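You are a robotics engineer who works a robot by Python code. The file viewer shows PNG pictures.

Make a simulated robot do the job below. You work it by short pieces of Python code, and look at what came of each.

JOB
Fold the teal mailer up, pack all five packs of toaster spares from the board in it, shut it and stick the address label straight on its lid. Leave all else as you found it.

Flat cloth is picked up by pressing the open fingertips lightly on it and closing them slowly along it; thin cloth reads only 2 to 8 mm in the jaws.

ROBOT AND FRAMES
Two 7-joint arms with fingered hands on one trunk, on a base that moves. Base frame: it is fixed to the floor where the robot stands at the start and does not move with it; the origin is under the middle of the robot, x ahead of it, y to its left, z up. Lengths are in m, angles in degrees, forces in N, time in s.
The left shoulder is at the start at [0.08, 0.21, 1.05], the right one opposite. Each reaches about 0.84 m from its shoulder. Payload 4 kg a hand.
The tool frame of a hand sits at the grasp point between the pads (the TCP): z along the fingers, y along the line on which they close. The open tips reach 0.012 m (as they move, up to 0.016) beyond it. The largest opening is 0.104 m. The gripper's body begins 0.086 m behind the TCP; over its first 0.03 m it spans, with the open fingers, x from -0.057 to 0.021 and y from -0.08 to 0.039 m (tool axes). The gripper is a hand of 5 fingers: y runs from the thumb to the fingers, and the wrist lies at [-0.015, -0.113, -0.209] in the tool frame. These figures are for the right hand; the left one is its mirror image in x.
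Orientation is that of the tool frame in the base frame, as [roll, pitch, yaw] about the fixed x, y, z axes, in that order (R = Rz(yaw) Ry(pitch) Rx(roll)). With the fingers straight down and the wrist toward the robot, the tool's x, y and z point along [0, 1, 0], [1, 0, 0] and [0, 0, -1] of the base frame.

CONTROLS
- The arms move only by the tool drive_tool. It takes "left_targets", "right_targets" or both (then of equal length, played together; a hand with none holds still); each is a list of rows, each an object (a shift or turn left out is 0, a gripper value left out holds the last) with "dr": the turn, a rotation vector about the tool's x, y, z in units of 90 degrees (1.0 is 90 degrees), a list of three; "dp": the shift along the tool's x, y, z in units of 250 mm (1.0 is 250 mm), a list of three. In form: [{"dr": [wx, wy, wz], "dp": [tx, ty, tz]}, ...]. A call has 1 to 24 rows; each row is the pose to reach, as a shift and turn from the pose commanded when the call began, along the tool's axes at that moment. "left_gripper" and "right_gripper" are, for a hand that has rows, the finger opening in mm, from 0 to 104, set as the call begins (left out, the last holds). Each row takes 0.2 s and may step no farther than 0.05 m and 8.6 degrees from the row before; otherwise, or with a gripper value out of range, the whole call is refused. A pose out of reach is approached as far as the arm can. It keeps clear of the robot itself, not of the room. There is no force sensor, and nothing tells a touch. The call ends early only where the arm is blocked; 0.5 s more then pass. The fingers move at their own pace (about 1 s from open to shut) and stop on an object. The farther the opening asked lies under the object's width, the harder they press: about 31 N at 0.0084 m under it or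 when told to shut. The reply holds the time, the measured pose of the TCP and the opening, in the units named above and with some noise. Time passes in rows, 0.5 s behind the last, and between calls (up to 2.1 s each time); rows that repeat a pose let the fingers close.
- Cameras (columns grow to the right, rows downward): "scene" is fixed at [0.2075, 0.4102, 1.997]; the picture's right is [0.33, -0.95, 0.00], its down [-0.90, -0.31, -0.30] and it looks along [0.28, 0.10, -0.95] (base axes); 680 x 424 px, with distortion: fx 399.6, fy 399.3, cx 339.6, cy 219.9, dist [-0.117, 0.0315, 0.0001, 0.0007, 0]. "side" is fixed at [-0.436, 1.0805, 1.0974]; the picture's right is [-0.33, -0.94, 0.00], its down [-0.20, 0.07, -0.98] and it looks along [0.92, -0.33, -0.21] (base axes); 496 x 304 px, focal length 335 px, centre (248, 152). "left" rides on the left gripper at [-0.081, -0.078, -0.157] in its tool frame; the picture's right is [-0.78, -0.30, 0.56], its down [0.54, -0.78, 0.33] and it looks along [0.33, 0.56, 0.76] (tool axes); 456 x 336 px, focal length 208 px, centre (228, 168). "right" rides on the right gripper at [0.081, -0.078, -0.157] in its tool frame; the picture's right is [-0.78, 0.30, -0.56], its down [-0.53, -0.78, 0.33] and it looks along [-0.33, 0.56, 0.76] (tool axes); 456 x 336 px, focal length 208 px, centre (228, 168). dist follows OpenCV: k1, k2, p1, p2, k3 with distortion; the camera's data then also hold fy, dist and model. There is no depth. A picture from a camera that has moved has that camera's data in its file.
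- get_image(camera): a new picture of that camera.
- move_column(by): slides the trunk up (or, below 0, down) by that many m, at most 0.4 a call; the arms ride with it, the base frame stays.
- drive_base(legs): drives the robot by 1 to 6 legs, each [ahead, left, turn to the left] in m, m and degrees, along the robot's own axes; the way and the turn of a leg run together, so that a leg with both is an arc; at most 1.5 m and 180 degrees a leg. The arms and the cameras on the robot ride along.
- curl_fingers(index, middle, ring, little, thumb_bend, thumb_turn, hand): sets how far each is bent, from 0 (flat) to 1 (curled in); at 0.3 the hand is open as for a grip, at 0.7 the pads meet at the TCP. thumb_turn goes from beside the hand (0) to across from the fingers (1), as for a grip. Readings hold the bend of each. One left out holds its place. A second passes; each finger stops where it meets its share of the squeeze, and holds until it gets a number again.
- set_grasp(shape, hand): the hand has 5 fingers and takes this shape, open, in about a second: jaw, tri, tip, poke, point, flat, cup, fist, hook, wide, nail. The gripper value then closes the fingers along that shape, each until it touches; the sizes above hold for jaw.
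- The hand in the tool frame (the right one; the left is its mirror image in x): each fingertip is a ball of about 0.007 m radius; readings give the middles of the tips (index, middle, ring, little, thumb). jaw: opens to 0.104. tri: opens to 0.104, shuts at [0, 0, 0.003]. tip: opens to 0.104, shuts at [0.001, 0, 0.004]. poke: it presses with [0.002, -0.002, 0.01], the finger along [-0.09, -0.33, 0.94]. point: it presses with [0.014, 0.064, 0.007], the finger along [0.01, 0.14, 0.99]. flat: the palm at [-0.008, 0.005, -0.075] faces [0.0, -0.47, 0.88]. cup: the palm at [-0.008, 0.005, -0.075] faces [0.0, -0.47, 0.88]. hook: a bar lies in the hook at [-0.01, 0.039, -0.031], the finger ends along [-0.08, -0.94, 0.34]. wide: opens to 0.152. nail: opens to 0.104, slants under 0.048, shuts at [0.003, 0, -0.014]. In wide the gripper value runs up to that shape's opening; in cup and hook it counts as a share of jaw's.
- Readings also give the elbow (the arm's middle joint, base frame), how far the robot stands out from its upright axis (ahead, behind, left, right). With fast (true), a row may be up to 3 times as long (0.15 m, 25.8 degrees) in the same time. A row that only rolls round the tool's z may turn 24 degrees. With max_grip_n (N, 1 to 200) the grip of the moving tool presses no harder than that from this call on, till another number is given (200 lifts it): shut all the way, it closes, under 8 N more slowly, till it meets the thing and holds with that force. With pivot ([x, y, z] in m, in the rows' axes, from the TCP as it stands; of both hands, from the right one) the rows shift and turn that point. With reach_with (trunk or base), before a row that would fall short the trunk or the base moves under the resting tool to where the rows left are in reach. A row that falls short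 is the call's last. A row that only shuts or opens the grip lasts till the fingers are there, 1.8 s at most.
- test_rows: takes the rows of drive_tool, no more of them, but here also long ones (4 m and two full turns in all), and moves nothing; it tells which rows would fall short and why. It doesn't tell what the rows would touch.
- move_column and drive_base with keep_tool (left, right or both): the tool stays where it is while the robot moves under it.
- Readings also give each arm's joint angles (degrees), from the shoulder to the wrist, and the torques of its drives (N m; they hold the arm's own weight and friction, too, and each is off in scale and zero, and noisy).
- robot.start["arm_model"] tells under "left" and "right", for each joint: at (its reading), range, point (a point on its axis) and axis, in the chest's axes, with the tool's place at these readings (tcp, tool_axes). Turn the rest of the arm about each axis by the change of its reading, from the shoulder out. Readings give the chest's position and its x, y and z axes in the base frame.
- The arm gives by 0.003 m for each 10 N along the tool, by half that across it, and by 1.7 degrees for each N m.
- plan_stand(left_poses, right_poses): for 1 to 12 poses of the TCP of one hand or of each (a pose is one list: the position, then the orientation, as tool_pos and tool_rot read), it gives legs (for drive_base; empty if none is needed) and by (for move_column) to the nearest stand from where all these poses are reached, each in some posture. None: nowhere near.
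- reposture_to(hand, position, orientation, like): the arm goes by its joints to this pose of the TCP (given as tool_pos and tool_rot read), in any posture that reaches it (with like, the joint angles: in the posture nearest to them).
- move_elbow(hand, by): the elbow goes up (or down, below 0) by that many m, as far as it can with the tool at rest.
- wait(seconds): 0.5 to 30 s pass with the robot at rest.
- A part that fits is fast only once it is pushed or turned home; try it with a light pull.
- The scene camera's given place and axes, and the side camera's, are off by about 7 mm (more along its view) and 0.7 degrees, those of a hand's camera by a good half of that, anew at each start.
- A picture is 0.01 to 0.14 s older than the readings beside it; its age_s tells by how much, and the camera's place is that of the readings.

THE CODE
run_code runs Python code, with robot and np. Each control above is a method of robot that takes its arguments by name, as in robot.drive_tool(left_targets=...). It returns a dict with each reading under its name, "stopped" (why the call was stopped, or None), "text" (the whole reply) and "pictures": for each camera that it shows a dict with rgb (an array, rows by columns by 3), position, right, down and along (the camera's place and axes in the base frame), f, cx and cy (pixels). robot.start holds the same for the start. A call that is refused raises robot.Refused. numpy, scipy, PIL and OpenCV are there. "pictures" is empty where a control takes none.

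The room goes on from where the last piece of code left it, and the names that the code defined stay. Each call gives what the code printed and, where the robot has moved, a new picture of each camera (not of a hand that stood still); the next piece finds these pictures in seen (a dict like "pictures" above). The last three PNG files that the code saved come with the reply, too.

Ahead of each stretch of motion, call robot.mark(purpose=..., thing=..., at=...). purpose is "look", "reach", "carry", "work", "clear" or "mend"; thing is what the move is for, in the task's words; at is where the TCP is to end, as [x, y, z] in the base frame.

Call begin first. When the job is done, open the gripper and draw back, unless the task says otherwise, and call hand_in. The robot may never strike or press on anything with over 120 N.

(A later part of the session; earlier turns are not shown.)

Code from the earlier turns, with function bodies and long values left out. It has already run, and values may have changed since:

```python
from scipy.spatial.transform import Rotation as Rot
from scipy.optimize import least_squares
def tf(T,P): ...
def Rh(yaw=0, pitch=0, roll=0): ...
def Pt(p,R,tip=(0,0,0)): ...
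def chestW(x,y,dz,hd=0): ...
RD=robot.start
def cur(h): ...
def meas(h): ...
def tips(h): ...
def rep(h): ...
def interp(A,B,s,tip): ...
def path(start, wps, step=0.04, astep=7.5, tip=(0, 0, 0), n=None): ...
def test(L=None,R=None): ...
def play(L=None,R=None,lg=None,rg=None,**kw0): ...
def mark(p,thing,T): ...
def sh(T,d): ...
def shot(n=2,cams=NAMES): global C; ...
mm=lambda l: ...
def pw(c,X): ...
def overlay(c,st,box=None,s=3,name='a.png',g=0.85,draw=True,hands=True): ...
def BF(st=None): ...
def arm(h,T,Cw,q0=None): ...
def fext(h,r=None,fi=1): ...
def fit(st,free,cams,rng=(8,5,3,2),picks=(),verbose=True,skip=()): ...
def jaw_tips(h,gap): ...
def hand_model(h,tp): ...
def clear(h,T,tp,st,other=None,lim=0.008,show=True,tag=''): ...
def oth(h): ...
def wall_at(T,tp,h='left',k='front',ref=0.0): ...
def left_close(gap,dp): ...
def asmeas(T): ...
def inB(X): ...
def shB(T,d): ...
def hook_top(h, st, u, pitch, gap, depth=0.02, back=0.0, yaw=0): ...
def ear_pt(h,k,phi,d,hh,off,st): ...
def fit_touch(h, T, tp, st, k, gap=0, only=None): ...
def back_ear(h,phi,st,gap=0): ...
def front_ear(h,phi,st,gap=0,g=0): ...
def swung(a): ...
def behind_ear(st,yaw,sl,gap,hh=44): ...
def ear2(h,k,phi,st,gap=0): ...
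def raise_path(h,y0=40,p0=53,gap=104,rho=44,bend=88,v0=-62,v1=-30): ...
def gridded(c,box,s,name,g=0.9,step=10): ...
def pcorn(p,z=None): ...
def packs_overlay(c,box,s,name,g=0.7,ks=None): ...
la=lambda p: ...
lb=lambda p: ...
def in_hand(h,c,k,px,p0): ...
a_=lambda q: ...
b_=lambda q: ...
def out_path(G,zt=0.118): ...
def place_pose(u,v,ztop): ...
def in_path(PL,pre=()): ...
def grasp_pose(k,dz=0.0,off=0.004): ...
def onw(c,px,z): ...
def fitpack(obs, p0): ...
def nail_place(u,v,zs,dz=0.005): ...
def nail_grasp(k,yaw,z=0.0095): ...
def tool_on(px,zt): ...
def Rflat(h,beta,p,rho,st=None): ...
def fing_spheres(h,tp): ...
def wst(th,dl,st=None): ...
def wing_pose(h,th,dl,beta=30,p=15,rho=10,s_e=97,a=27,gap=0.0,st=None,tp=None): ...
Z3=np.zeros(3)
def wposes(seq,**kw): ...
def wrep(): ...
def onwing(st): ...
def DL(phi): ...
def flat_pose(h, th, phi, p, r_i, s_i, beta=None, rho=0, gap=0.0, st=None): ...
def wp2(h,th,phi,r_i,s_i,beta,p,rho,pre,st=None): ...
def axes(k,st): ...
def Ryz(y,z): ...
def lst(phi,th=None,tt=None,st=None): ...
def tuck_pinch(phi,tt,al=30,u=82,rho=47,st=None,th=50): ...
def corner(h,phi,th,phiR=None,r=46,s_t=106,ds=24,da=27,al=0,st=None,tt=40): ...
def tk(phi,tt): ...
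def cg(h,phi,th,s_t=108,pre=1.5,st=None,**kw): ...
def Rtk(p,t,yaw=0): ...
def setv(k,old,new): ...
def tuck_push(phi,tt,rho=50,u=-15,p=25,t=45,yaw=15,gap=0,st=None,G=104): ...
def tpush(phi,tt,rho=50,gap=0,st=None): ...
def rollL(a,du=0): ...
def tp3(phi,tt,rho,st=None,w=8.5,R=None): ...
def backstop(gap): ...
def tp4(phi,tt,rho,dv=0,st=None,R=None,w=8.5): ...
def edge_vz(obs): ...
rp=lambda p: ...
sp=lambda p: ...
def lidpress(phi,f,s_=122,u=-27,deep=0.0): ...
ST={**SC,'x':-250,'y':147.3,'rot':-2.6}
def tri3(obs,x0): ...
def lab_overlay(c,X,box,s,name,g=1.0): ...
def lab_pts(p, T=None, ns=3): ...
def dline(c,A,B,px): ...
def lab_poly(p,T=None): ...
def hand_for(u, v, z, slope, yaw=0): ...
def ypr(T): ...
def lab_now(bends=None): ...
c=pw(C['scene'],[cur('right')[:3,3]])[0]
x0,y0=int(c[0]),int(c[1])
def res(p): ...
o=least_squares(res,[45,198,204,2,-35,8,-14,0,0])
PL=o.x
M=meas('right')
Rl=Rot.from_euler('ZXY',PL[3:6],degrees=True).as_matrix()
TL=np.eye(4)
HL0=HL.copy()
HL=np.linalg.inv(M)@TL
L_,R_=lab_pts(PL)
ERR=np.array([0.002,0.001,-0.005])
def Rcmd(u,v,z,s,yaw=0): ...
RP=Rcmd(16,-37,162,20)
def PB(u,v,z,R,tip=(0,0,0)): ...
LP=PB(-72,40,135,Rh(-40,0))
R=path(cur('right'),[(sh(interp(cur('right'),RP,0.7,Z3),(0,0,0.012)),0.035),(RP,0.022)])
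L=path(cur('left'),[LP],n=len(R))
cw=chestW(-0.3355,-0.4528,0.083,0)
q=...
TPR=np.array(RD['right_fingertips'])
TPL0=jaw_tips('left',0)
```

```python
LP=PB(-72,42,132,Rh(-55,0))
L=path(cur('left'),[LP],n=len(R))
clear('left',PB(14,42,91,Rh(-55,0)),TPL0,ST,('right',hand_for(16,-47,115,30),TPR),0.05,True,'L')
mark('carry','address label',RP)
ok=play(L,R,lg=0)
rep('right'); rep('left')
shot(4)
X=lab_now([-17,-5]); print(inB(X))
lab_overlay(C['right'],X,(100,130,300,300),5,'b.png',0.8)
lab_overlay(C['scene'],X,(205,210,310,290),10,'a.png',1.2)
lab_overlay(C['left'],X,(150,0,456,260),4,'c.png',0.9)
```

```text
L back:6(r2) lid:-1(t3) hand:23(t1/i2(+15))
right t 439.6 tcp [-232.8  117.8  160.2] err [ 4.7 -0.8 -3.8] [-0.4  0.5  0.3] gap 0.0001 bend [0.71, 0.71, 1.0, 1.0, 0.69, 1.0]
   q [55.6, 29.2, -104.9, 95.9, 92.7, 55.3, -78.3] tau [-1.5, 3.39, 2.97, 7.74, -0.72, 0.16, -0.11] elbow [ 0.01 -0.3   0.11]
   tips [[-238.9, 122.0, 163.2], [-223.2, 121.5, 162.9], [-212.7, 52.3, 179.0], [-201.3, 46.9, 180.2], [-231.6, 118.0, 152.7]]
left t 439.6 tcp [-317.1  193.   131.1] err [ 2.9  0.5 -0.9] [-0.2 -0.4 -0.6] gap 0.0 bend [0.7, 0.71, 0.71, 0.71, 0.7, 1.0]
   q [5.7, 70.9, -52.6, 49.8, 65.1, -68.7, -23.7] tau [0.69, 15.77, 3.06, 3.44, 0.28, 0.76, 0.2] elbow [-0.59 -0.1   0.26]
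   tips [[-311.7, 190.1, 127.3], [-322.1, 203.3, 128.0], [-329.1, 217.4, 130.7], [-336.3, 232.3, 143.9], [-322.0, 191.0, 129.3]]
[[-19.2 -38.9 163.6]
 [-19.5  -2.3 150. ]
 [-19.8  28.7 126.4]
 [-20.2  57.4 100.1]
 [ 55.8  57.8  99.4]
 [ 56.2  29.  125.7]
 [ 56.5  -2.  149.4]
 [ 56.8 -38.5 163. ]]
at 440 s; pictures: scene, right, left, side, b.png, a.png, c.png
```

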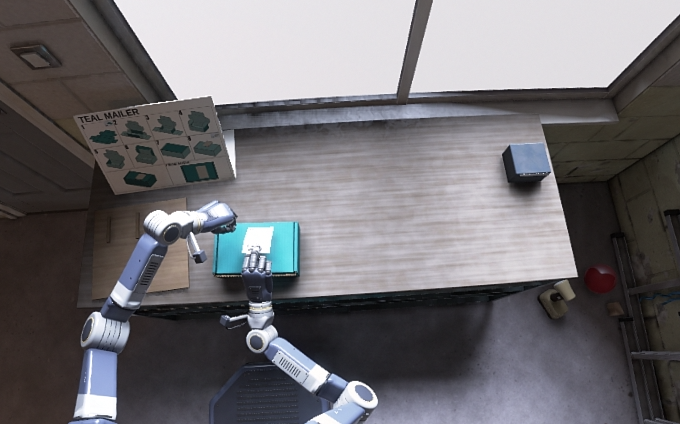

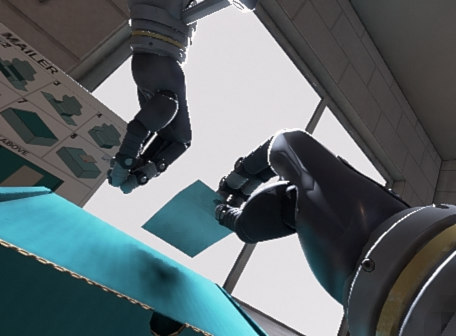

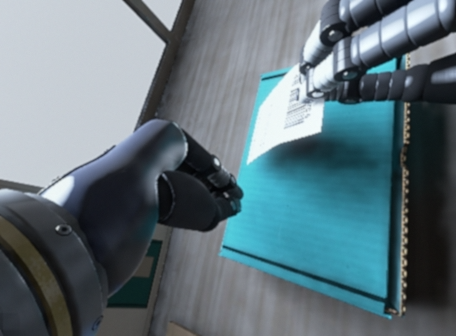

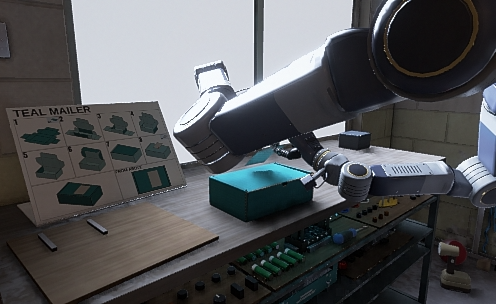

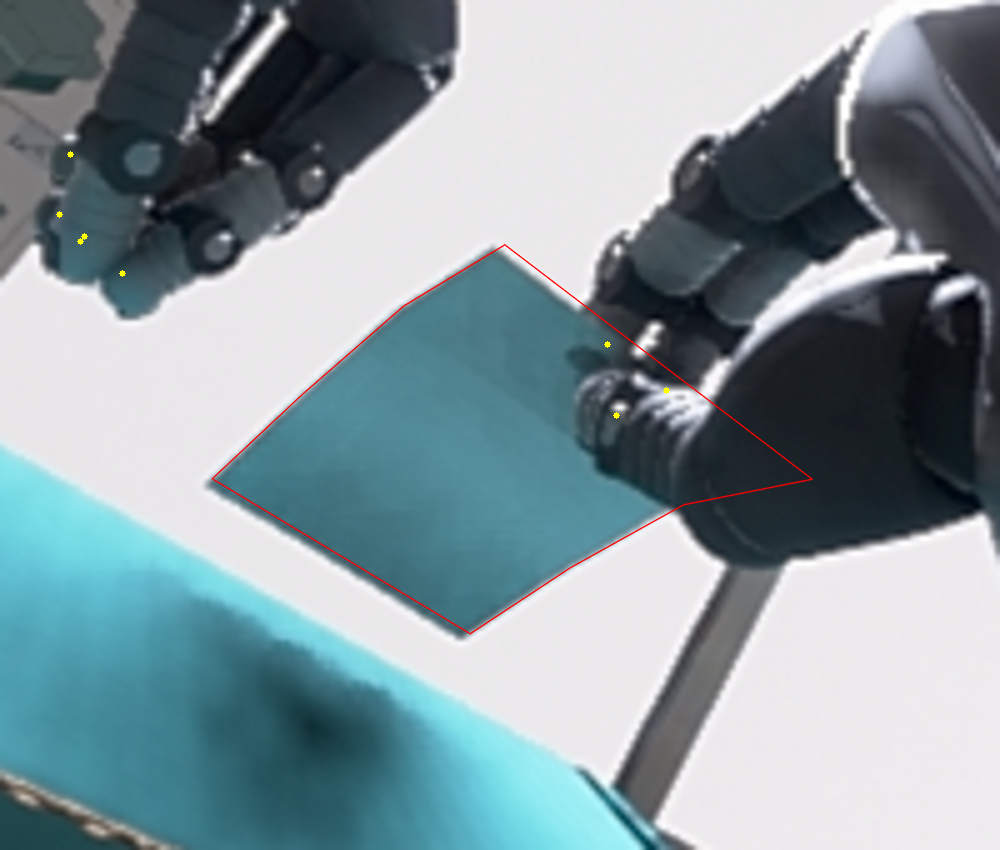

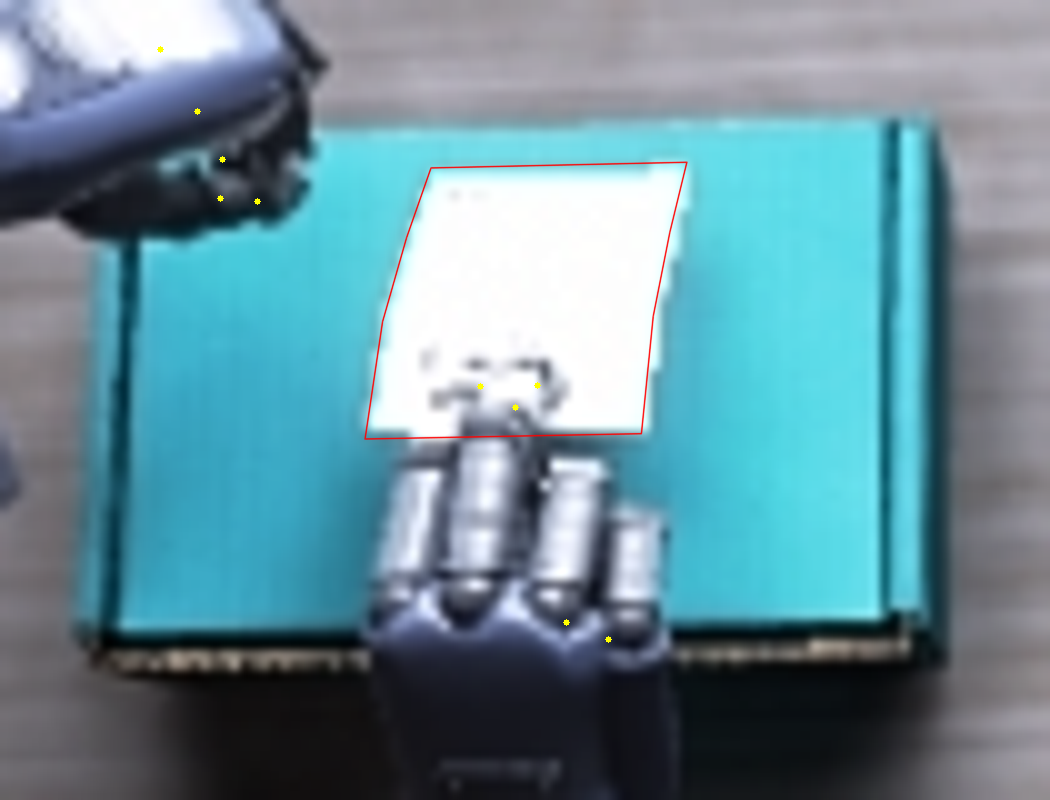

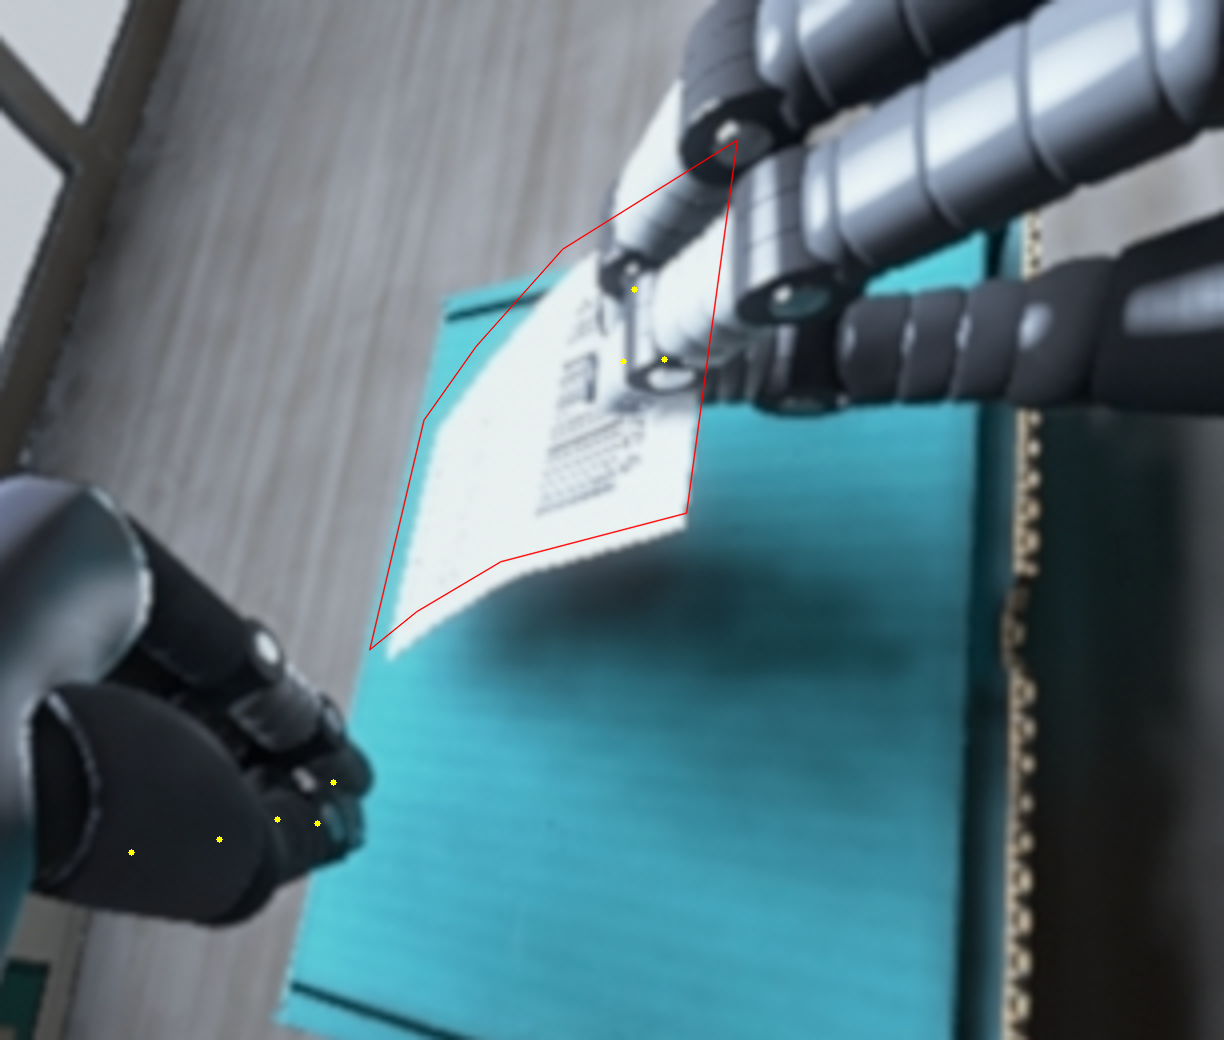

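```python
P={}
P['nl']=tri3([('left',(321.5,131.8),1),('right',(199.2,179.2),1),('scene',(241.8,253.5),1)],X[0])
P['fl']=tri3([('left',(246.8,165),1),('right',(140.8,227),1),('scene',(248.3,227.5),1)],X[3])
P['fr']=tri3([('left',(259.3,107.5),1),('right',(192.6,258),1),('scene',(274.1,227),1)],X[4])
for k,v in P.items(): print(k,inB(v[0]),round(v[1],2))
print('nr scene',inB(onw(C['scene'],(269.7,253.1),P['nl'][0][2])),'nl scene',inB(onw(C['scene'],(241.8,253.5),P['nl'][0][2])))
print('far scene',inB(onw(C['scene'],(248.3,227.5),0.098)),inB(onw(C['scene'],(274.1,227),0.098)))
print('far left cam',inB(onw(C['left'],(246.8,165),0.098)),inB(onw(C['left'],(259.3,107.5),0.098)))
for px in[(260.8,74.5),(218.8,255),(396.3,58.8),(388,258.8),(223,246.5),(260,258)]: print(px,inB(onw(C['left'],px,0.080)))
for px in[(216.7,273.4),(293.5,272.2),(294.2,222),(238,222.9)]: print(px,inB(onw(C['scene'],px,0.080)))
s2=fit(ST,['x','y','rot'],['scene','left'],rng=(4,3,2))
overlay(C['left'],ST,(200,30,430,336),3.5,'c.png',0.9)
```

```text
nl [[-20.6 -38.8 162.3]] 0.72
fl [[-21.8  52.7  98.2]] 0.97
fr [[53.8 54.4 97.1]] 1.05
nr scene [[ 58.3 -37.8 162.3]] nl scene [[-18.6 -37.6 162.3]]
far scene [[-19.8  55.7  98. ]] [[57.  55.6 98. ]]
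far left cam [[-22.5  52.1  98. ]] [[52.3 53.  98. ]]
(260.8, 74.5) [[121.7  74.9  80. ]]
(218.8, 255) [[-125.1   73.5   80. ]]
(396.3, 58.8) [[ 98.8 -76.6  80. ]]
(388, 258.8) [[-85.8 -76.7  80. ]]
(223, 246.5) [[-115.    70.6   80. ]]
(260, 258) [[-114.1   23.9   80. ]]
(216.7, 273.4) [[-111.4  -76.8   80. ]]
(293.5, 272.2) [[114.1 -76.5  80. ]]
(294.2, 222) [[114.   75.5  80. ]]
(238, 222.9) [[-56.5  76.3  80. ]]
fit 245 med 0.71 {'x': (-253.3, 0.2), 'y': (147.0, 0.2), 'rot': (-2.4, 0.1)}
at 440 s; pictures: c.png
```

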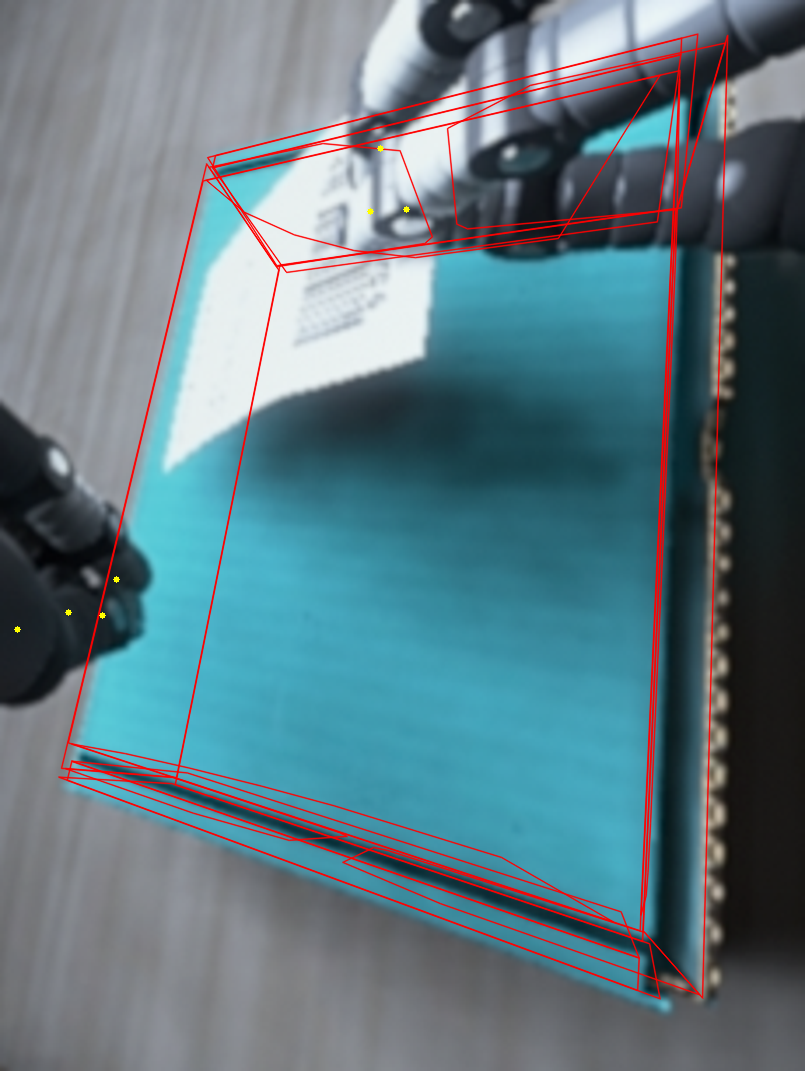

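```python
YW=-0.5
R1=Rcmd(15,-33,145,20,YW); R2=Rcmd(15,-43.5,130,25,YW); R3=Rcmd(15,-49,115,31,YW)
R=path(cur('right'),[(R1,0.007),(R2,0.006),(R3,0.006)]); print(len(R))
mark('carry','address label',R3)
ok=play(R=R)
rep('right')
shot(4)
def rect(u,v,a=0,z=80.5):
    Rz=Rot.from_euler('z',a,degrees=True).as_matrix()
    return tf(BF(),(np.array([[-38,-58.5,0],[38,-58.5,0],[38,58.5,0],[-38,58.5,0]])@Rz.T+[u,v,z])/1000)
X=rect(16,-0.5)
lab_overlay(C['right'],X,(100,110,300,280),5,'b.png',0.8)
lab_overlay(C['scene'],X,(205,210,310,290),10,'a.png',1.2)
lab_overlay(C['left'],X,(200,40,430,260),5,'c.png',0.9)
```

```text
9
right t 442.6 tcp [-235.3  107.1  111.2] err [ 3.6  1.2 -3.9] [0.1 0.3 0.2] gap 0.0001 bend [0.71, 0.71, 1.0, 1.0, 0.69, 1.0]
   q [60.5, 26.2, -109.3, 97.1, 101.9, 52.9, -85.8] tau [-0.13, 2.87, 2.45, 8.05, -0.79, 0.06, -0.06] elbow [ 0.01 -0.32  0.11]
   tips [[-244.5, 112.1, 112.4], [-225.8, 111.2, 113.1], [-215.7, 46.0, 141.5], [-204.3, 40.8, 143.7], [-235.5, 105.7, 103.7]]
at 443 s; pictures: scene, right, side, b.png, a.png, c.png
```

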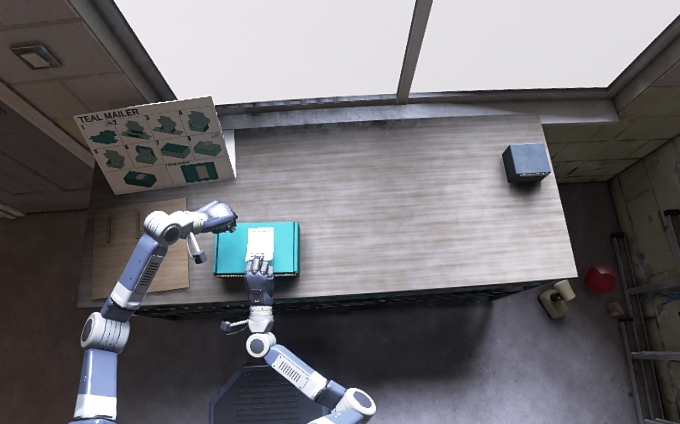

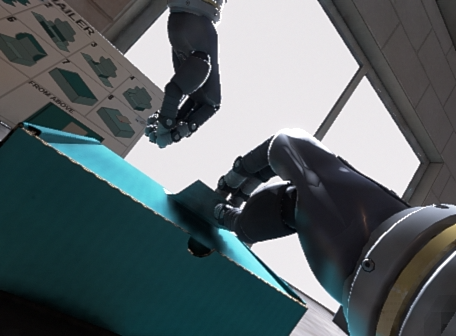

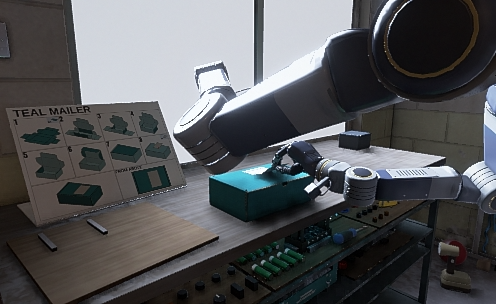

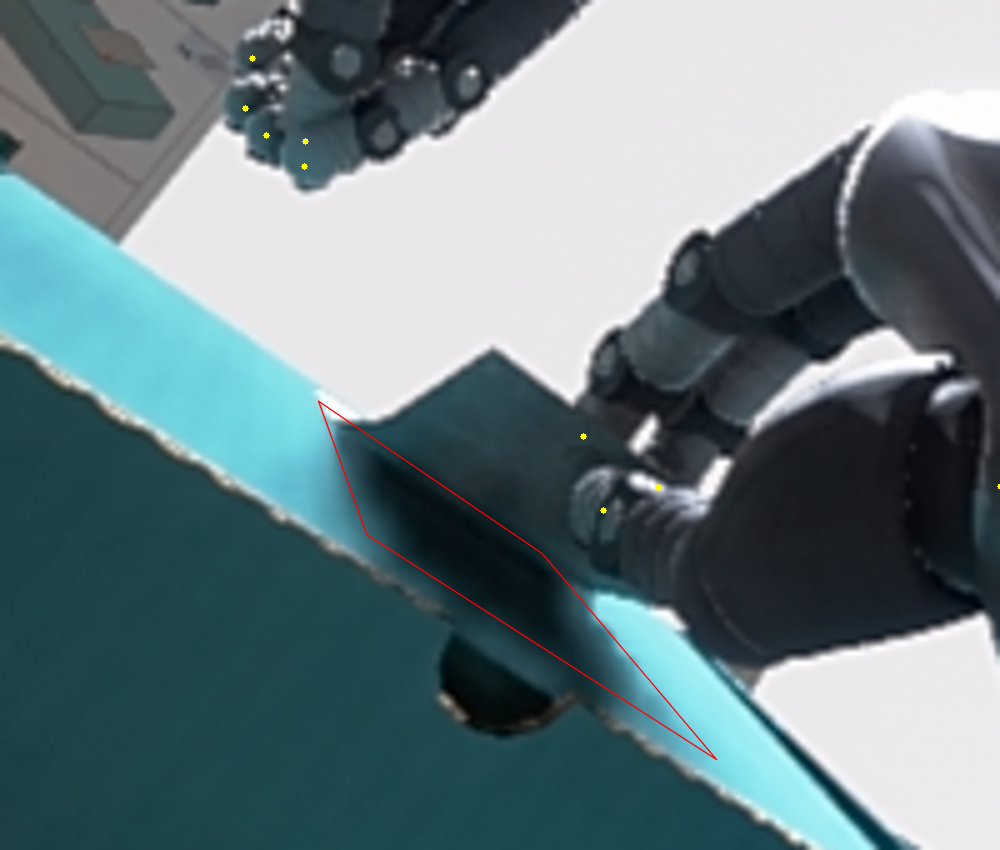

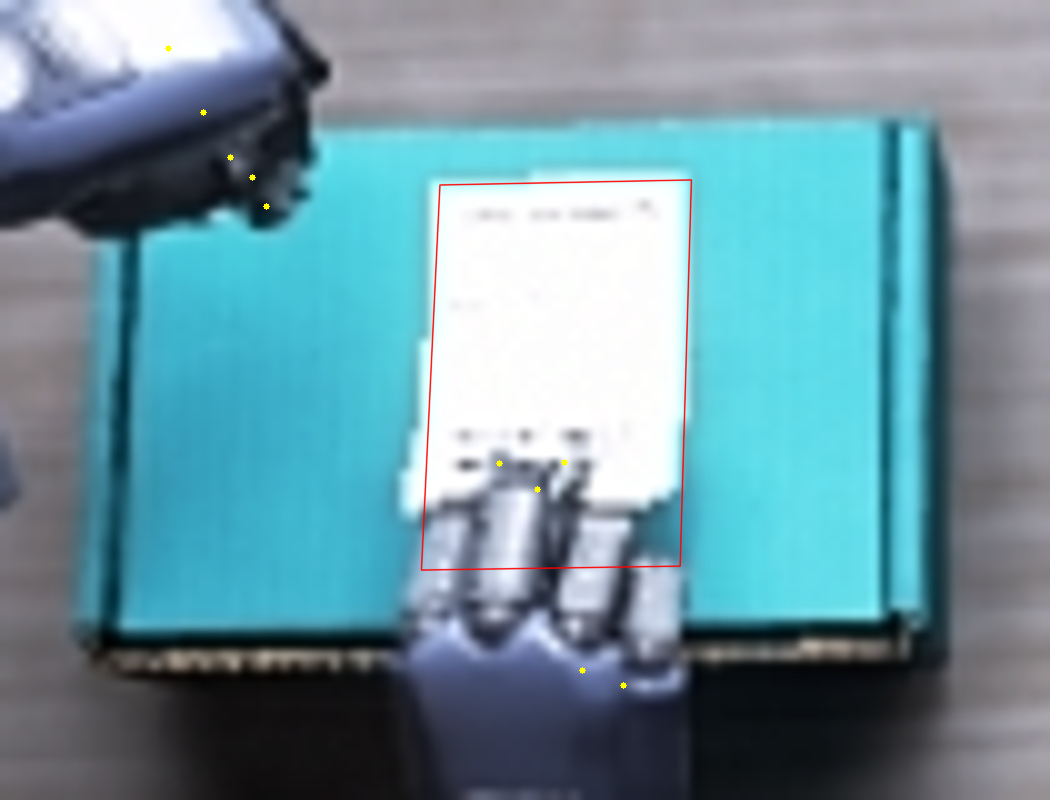

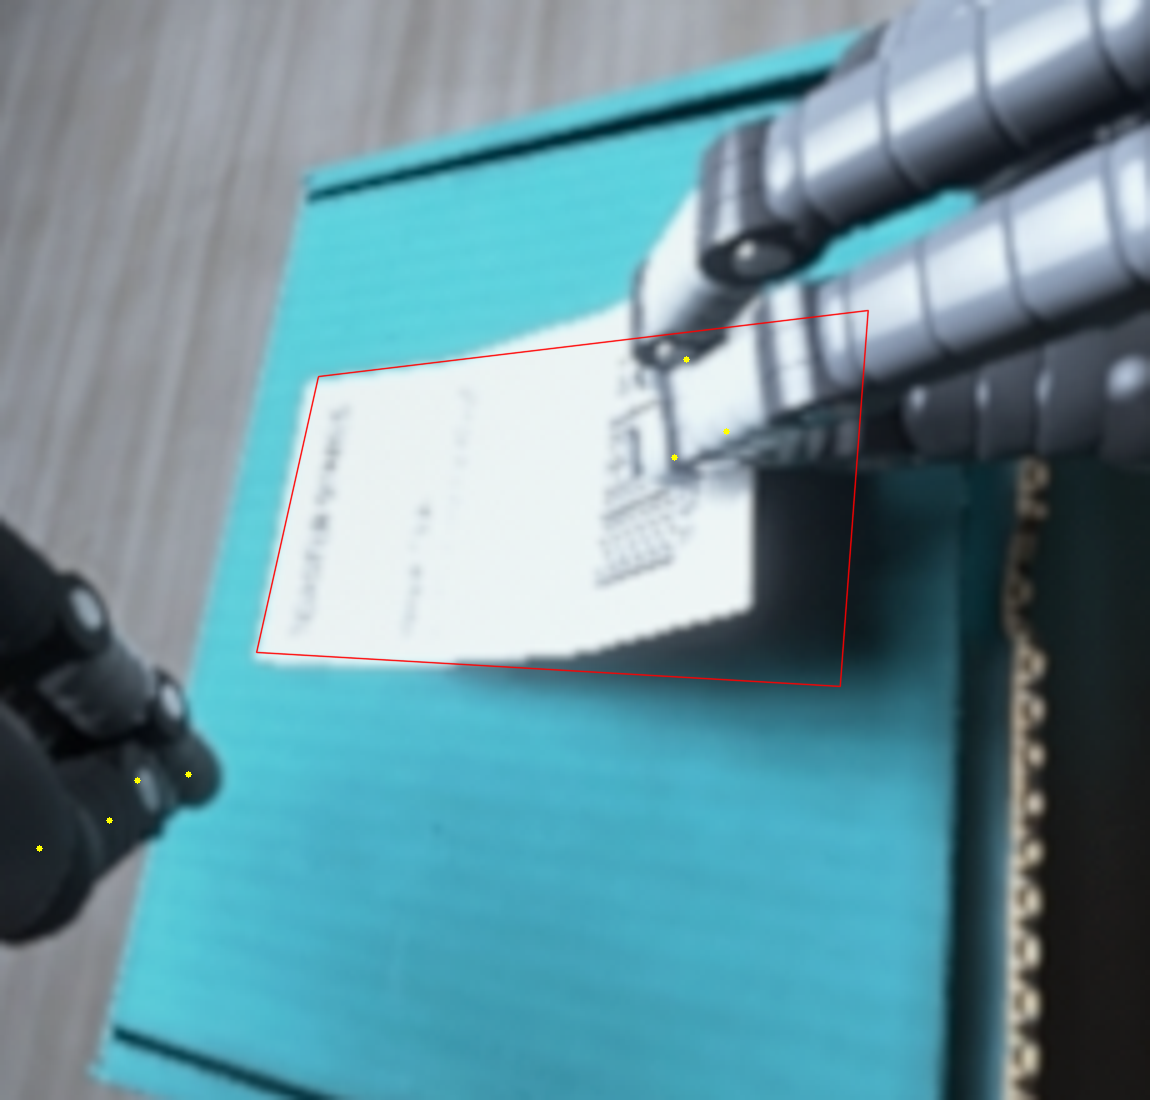

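```python
TPL=jaw_tips('left',14)
LA=PB(4,36,110,Rh(-55,0)); LB_=PB(13,35,101,Rh(-55,0)); LC=PB(13,35,93,Rh(-55,0))
for T in(LA,LB_,LC): clear('left',T,TPL,ST,oth('left'),0.04,True,'L')
L=path(cur('left'),[(LA,0.018),(LB_,0.007),(LC,0.003)]); print(len(L))
F0=fext('left'); print(F0)
mark('work','address label',LC)
ok=play(L=L,lg=14)
rep('left'); print(fext('left'), inB(tips('left')))
shot(2)
lab_overlay(C['right'],X,(100,110,300,280),5,'b.png',0.8)
lab_overlay(C['left'],X,(150,60,430,300),4,'c.png',0.9)
```

```text
L back:25(m2) lid:18(t3) hand:25(t2/i2(+15))
L back:17(r2) lid:9(t3) hand:19(t2/i2(+15))
L back:9(r2) lid:1(t3) hand:18(t1/i2(+15))
9
[ 1.9  1.7 -3.9]
left t 445.1 tcp [-231.   182.2   92.2] err [ 4.4  0.5 -0.8] [-0.  -0.5 -0.6] gap 0.0123 bend [0.65, 0.65, 0.64, 0.65, 0.65, 1.0]
   q [-6.1, 69.8, -53.0, 41.7, 60.9, -61.0, -19.4] tau [0.06, 15.59, 2.33, 2.72, 0.29, 0.47, 0.11] elbow [-0.53 -0.1   0.26]
   tips [[-216.3, 185.2, 88.5], [-225.3, 199.2, 88.2], [-233.9, 213.0, 91.8], [-241.8, 225.9, 103.6], [-243.7, 173.7, 89.3]]
[ 1.8  1.4 -1.4] [[ 31.9  39.4  88.5]
 [ 22.3  53.   88.2]
 [ 13.1  66.4  91.8]
 [  4.6  78.9 103.6]
 [  5.1  26.6  89.3]]
at 445 s; pictures: scene, left, side, b.png, c.png
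```

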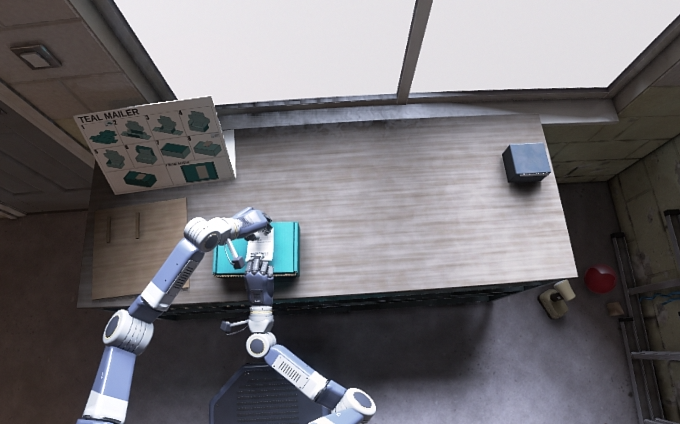

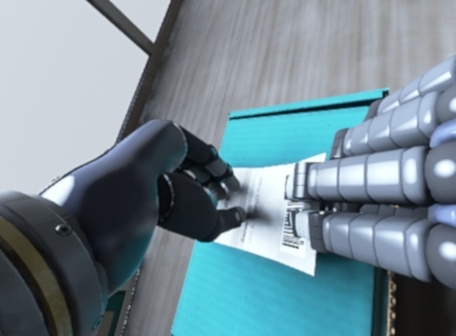

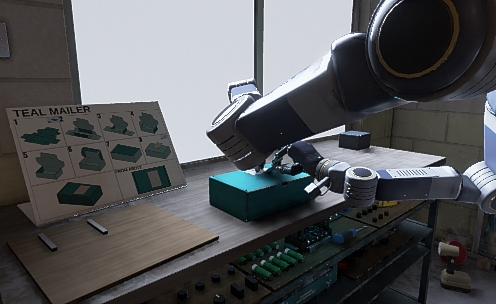

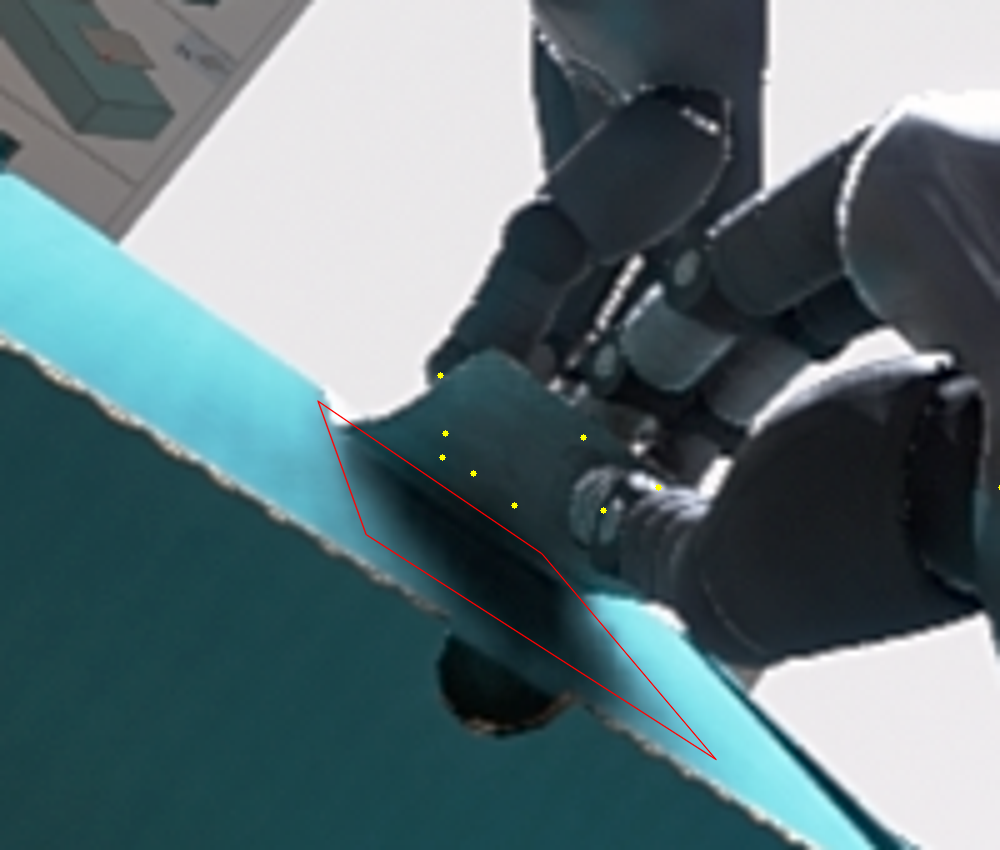

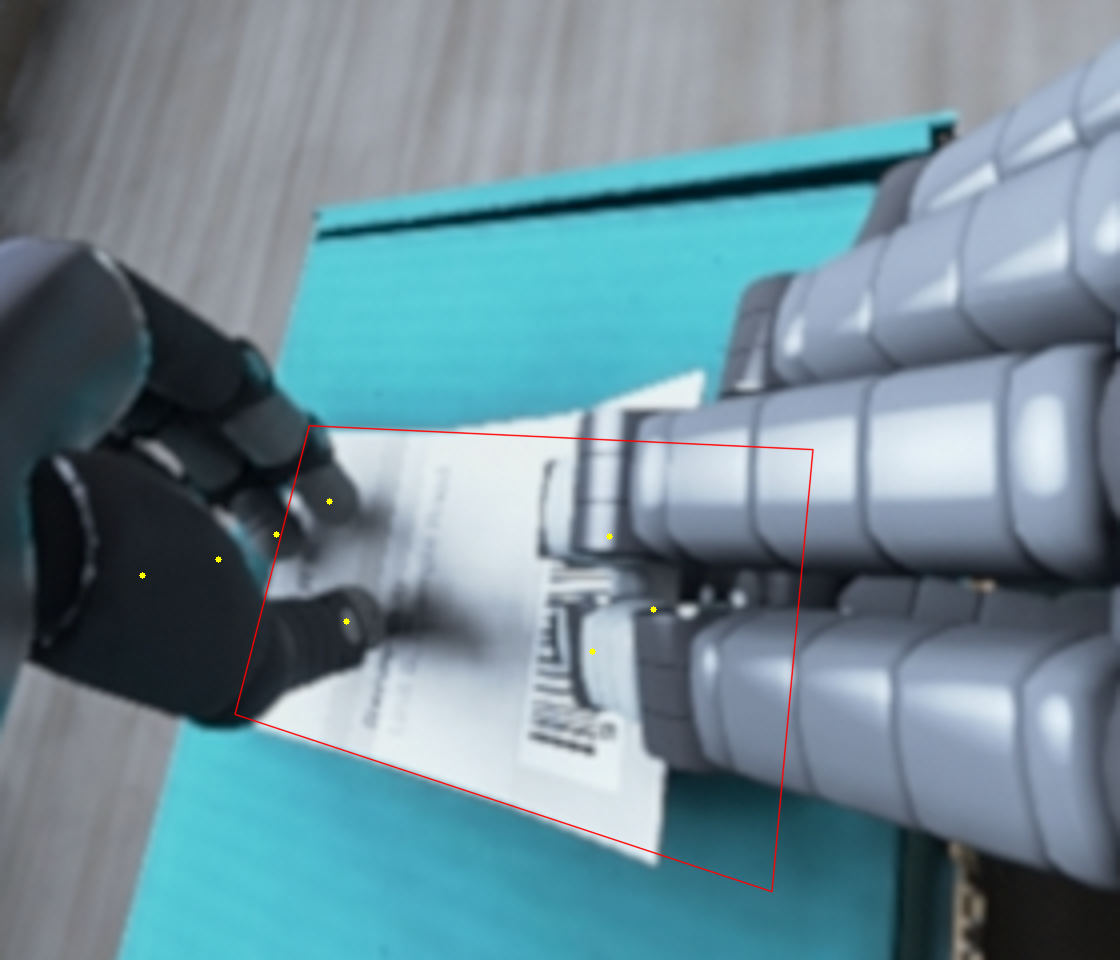

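```python
LD=PB(13,35,89.5,Rh(-55,0))
mark('work','address label',LD)
ok=play(L=path(cur('left'),[(LD,0.002)]))
rep('left'); print(fext('left'), inB(tips('left')))
T0=cur('right')
Ra=shB(T0,(0,-2,1.5)); Rb=shB(T0,(0,-32,3)); Rc=shB(T0,(25,-70,15))
TPo=TPR.copy(); TPo[4,1]-=0.010
for T in(Ra,Rb,Rc): clear('right',sh(T,(0.0036,0.001,-0.004)),TPo,ST,oth('right'),0.03,True,'R')
```

```text
left t 446.0 tcp [-231.   181.9   91.9] err [4.4 0.3 2.4] [ 0.  -0.6 -0.6] gap 0.015 bend [0.65, 0.65, 0.64, 0.65, 0.64, 1.0]
   q [-6.2, 69.7, -52.9, 41.5, 60.9, -60.9, -19.6] tau [-0.2, 12.68, 1.23, 1.66, 0.05, 0.04, 0.05] elbow [-0.53 -0.1   0.26]
   tips [[-216.3, 185.0, 88.3], [-225.3, 199.0, 88.0], [-233.9, 212.8, 91.5], [-241.8, 225.7, 103.3], [-243.7, 173.5, 89.0]]
[1.1 0.9 3.6] [[ 32.   39.2  88.3]
 [ 22.3  52.8  88. ]
 [ 13.1  66.1  91.5]
 [  4.6  78.6 103.3]
 [  5.1  26.4  89. ]]
R front:7(t2) lid:5(t2) tuck:6(t2) hand:18(i2/t1(+15))
R front:8(t3) lid:11(t3) tuck:11(t3)
R
at 446 s; pictures: scene, side
```

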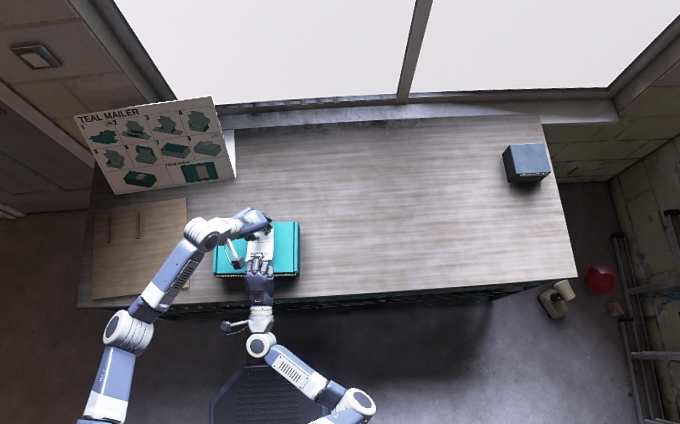

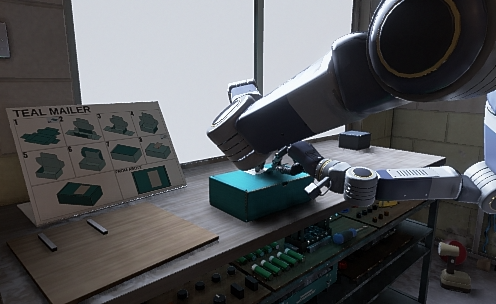

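```python
Rc=shB(T0,(30,-62,12))
R=[shB(T0,(0,0,0.7)),shB(T0,(0,0,1.5))]+path(shB(T0,(0,0,1.5)),[(Rb,0.007),(Rc,0.016)]); print(len(R)); test(R=R)
mark('clear','address label',Rc)
ok=play(R=R,rg=16)
rep('right'); rep('left')
shot(2)
lab_overlay(C['right'],X,(60,110,300,280),5,'b.png',0.8)
lab_overlay(C['left'],X,(150,60,430,300),4,'c.png',0.9)
lab_overlay(C['scene'],X,(205,210,310,290),10,'a.png',1.2)
```

```text
10
every row is in reach
right fingertips at the last pose, as now bent (base frame): [[0.31, 0.684, 0.883], [0.316, 0.668, 0.884], [0.26, 0.632, 0.912], [0.26, 0.619, 0.915], [0.308, 0.673, 0.875]]
right t 450.1 tcp [-208.1   42.8  123.2] err [ 3.7  0.2 -3.9] [-0.4  0.3  0.2] gap 0.0175 bend [0.64, 0.64, 0.95, 0.96, 0.63, 1.0]
   q [76.4, 35.0, -132.2, 110.0, 103.1, 62.6, -85.2] tau [-1.39, 1.68, 2.7, 7.78, -0.85, 0.04, -0.15] elbow [ 0.05 -0.34  0.14]
   tips [[-216.6, 53.2, 133.5], [-199.4, 53.1, 134.6], [-187.4, -10.6, 145.5], [-177.2, -17.3, 149.6], [-206.5, 37.0, 106.7]]
left t 450.1 tcp [-230.2  182.9   93.4] err [5.3 1.2 3.9] [ 0.2 -0.5 -0.6] gap 0.0151 bend [0.65, 0.64, 0.64, 0.65, 0.64, 1.0]
   q [-6.4, 69.8, -52.9, 41.3, 60.9, -60.8, -19.6] tau [1.09, 12.99, 1.1, 1.42, -0.19, -0.39, 0.12] elbow [-0.53 -0.09  0.26]
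   tips [[-215.2, 184.0, 89.5], [-224.0, 200.5, 89.9], [-233.1, 213.7, 93.1], [-240.9, 226.6, 105.0], [-242.9, 174.4, 90.5]]
at 450 s; pictures: scene, right, side, b.png, c.png, a.png
```

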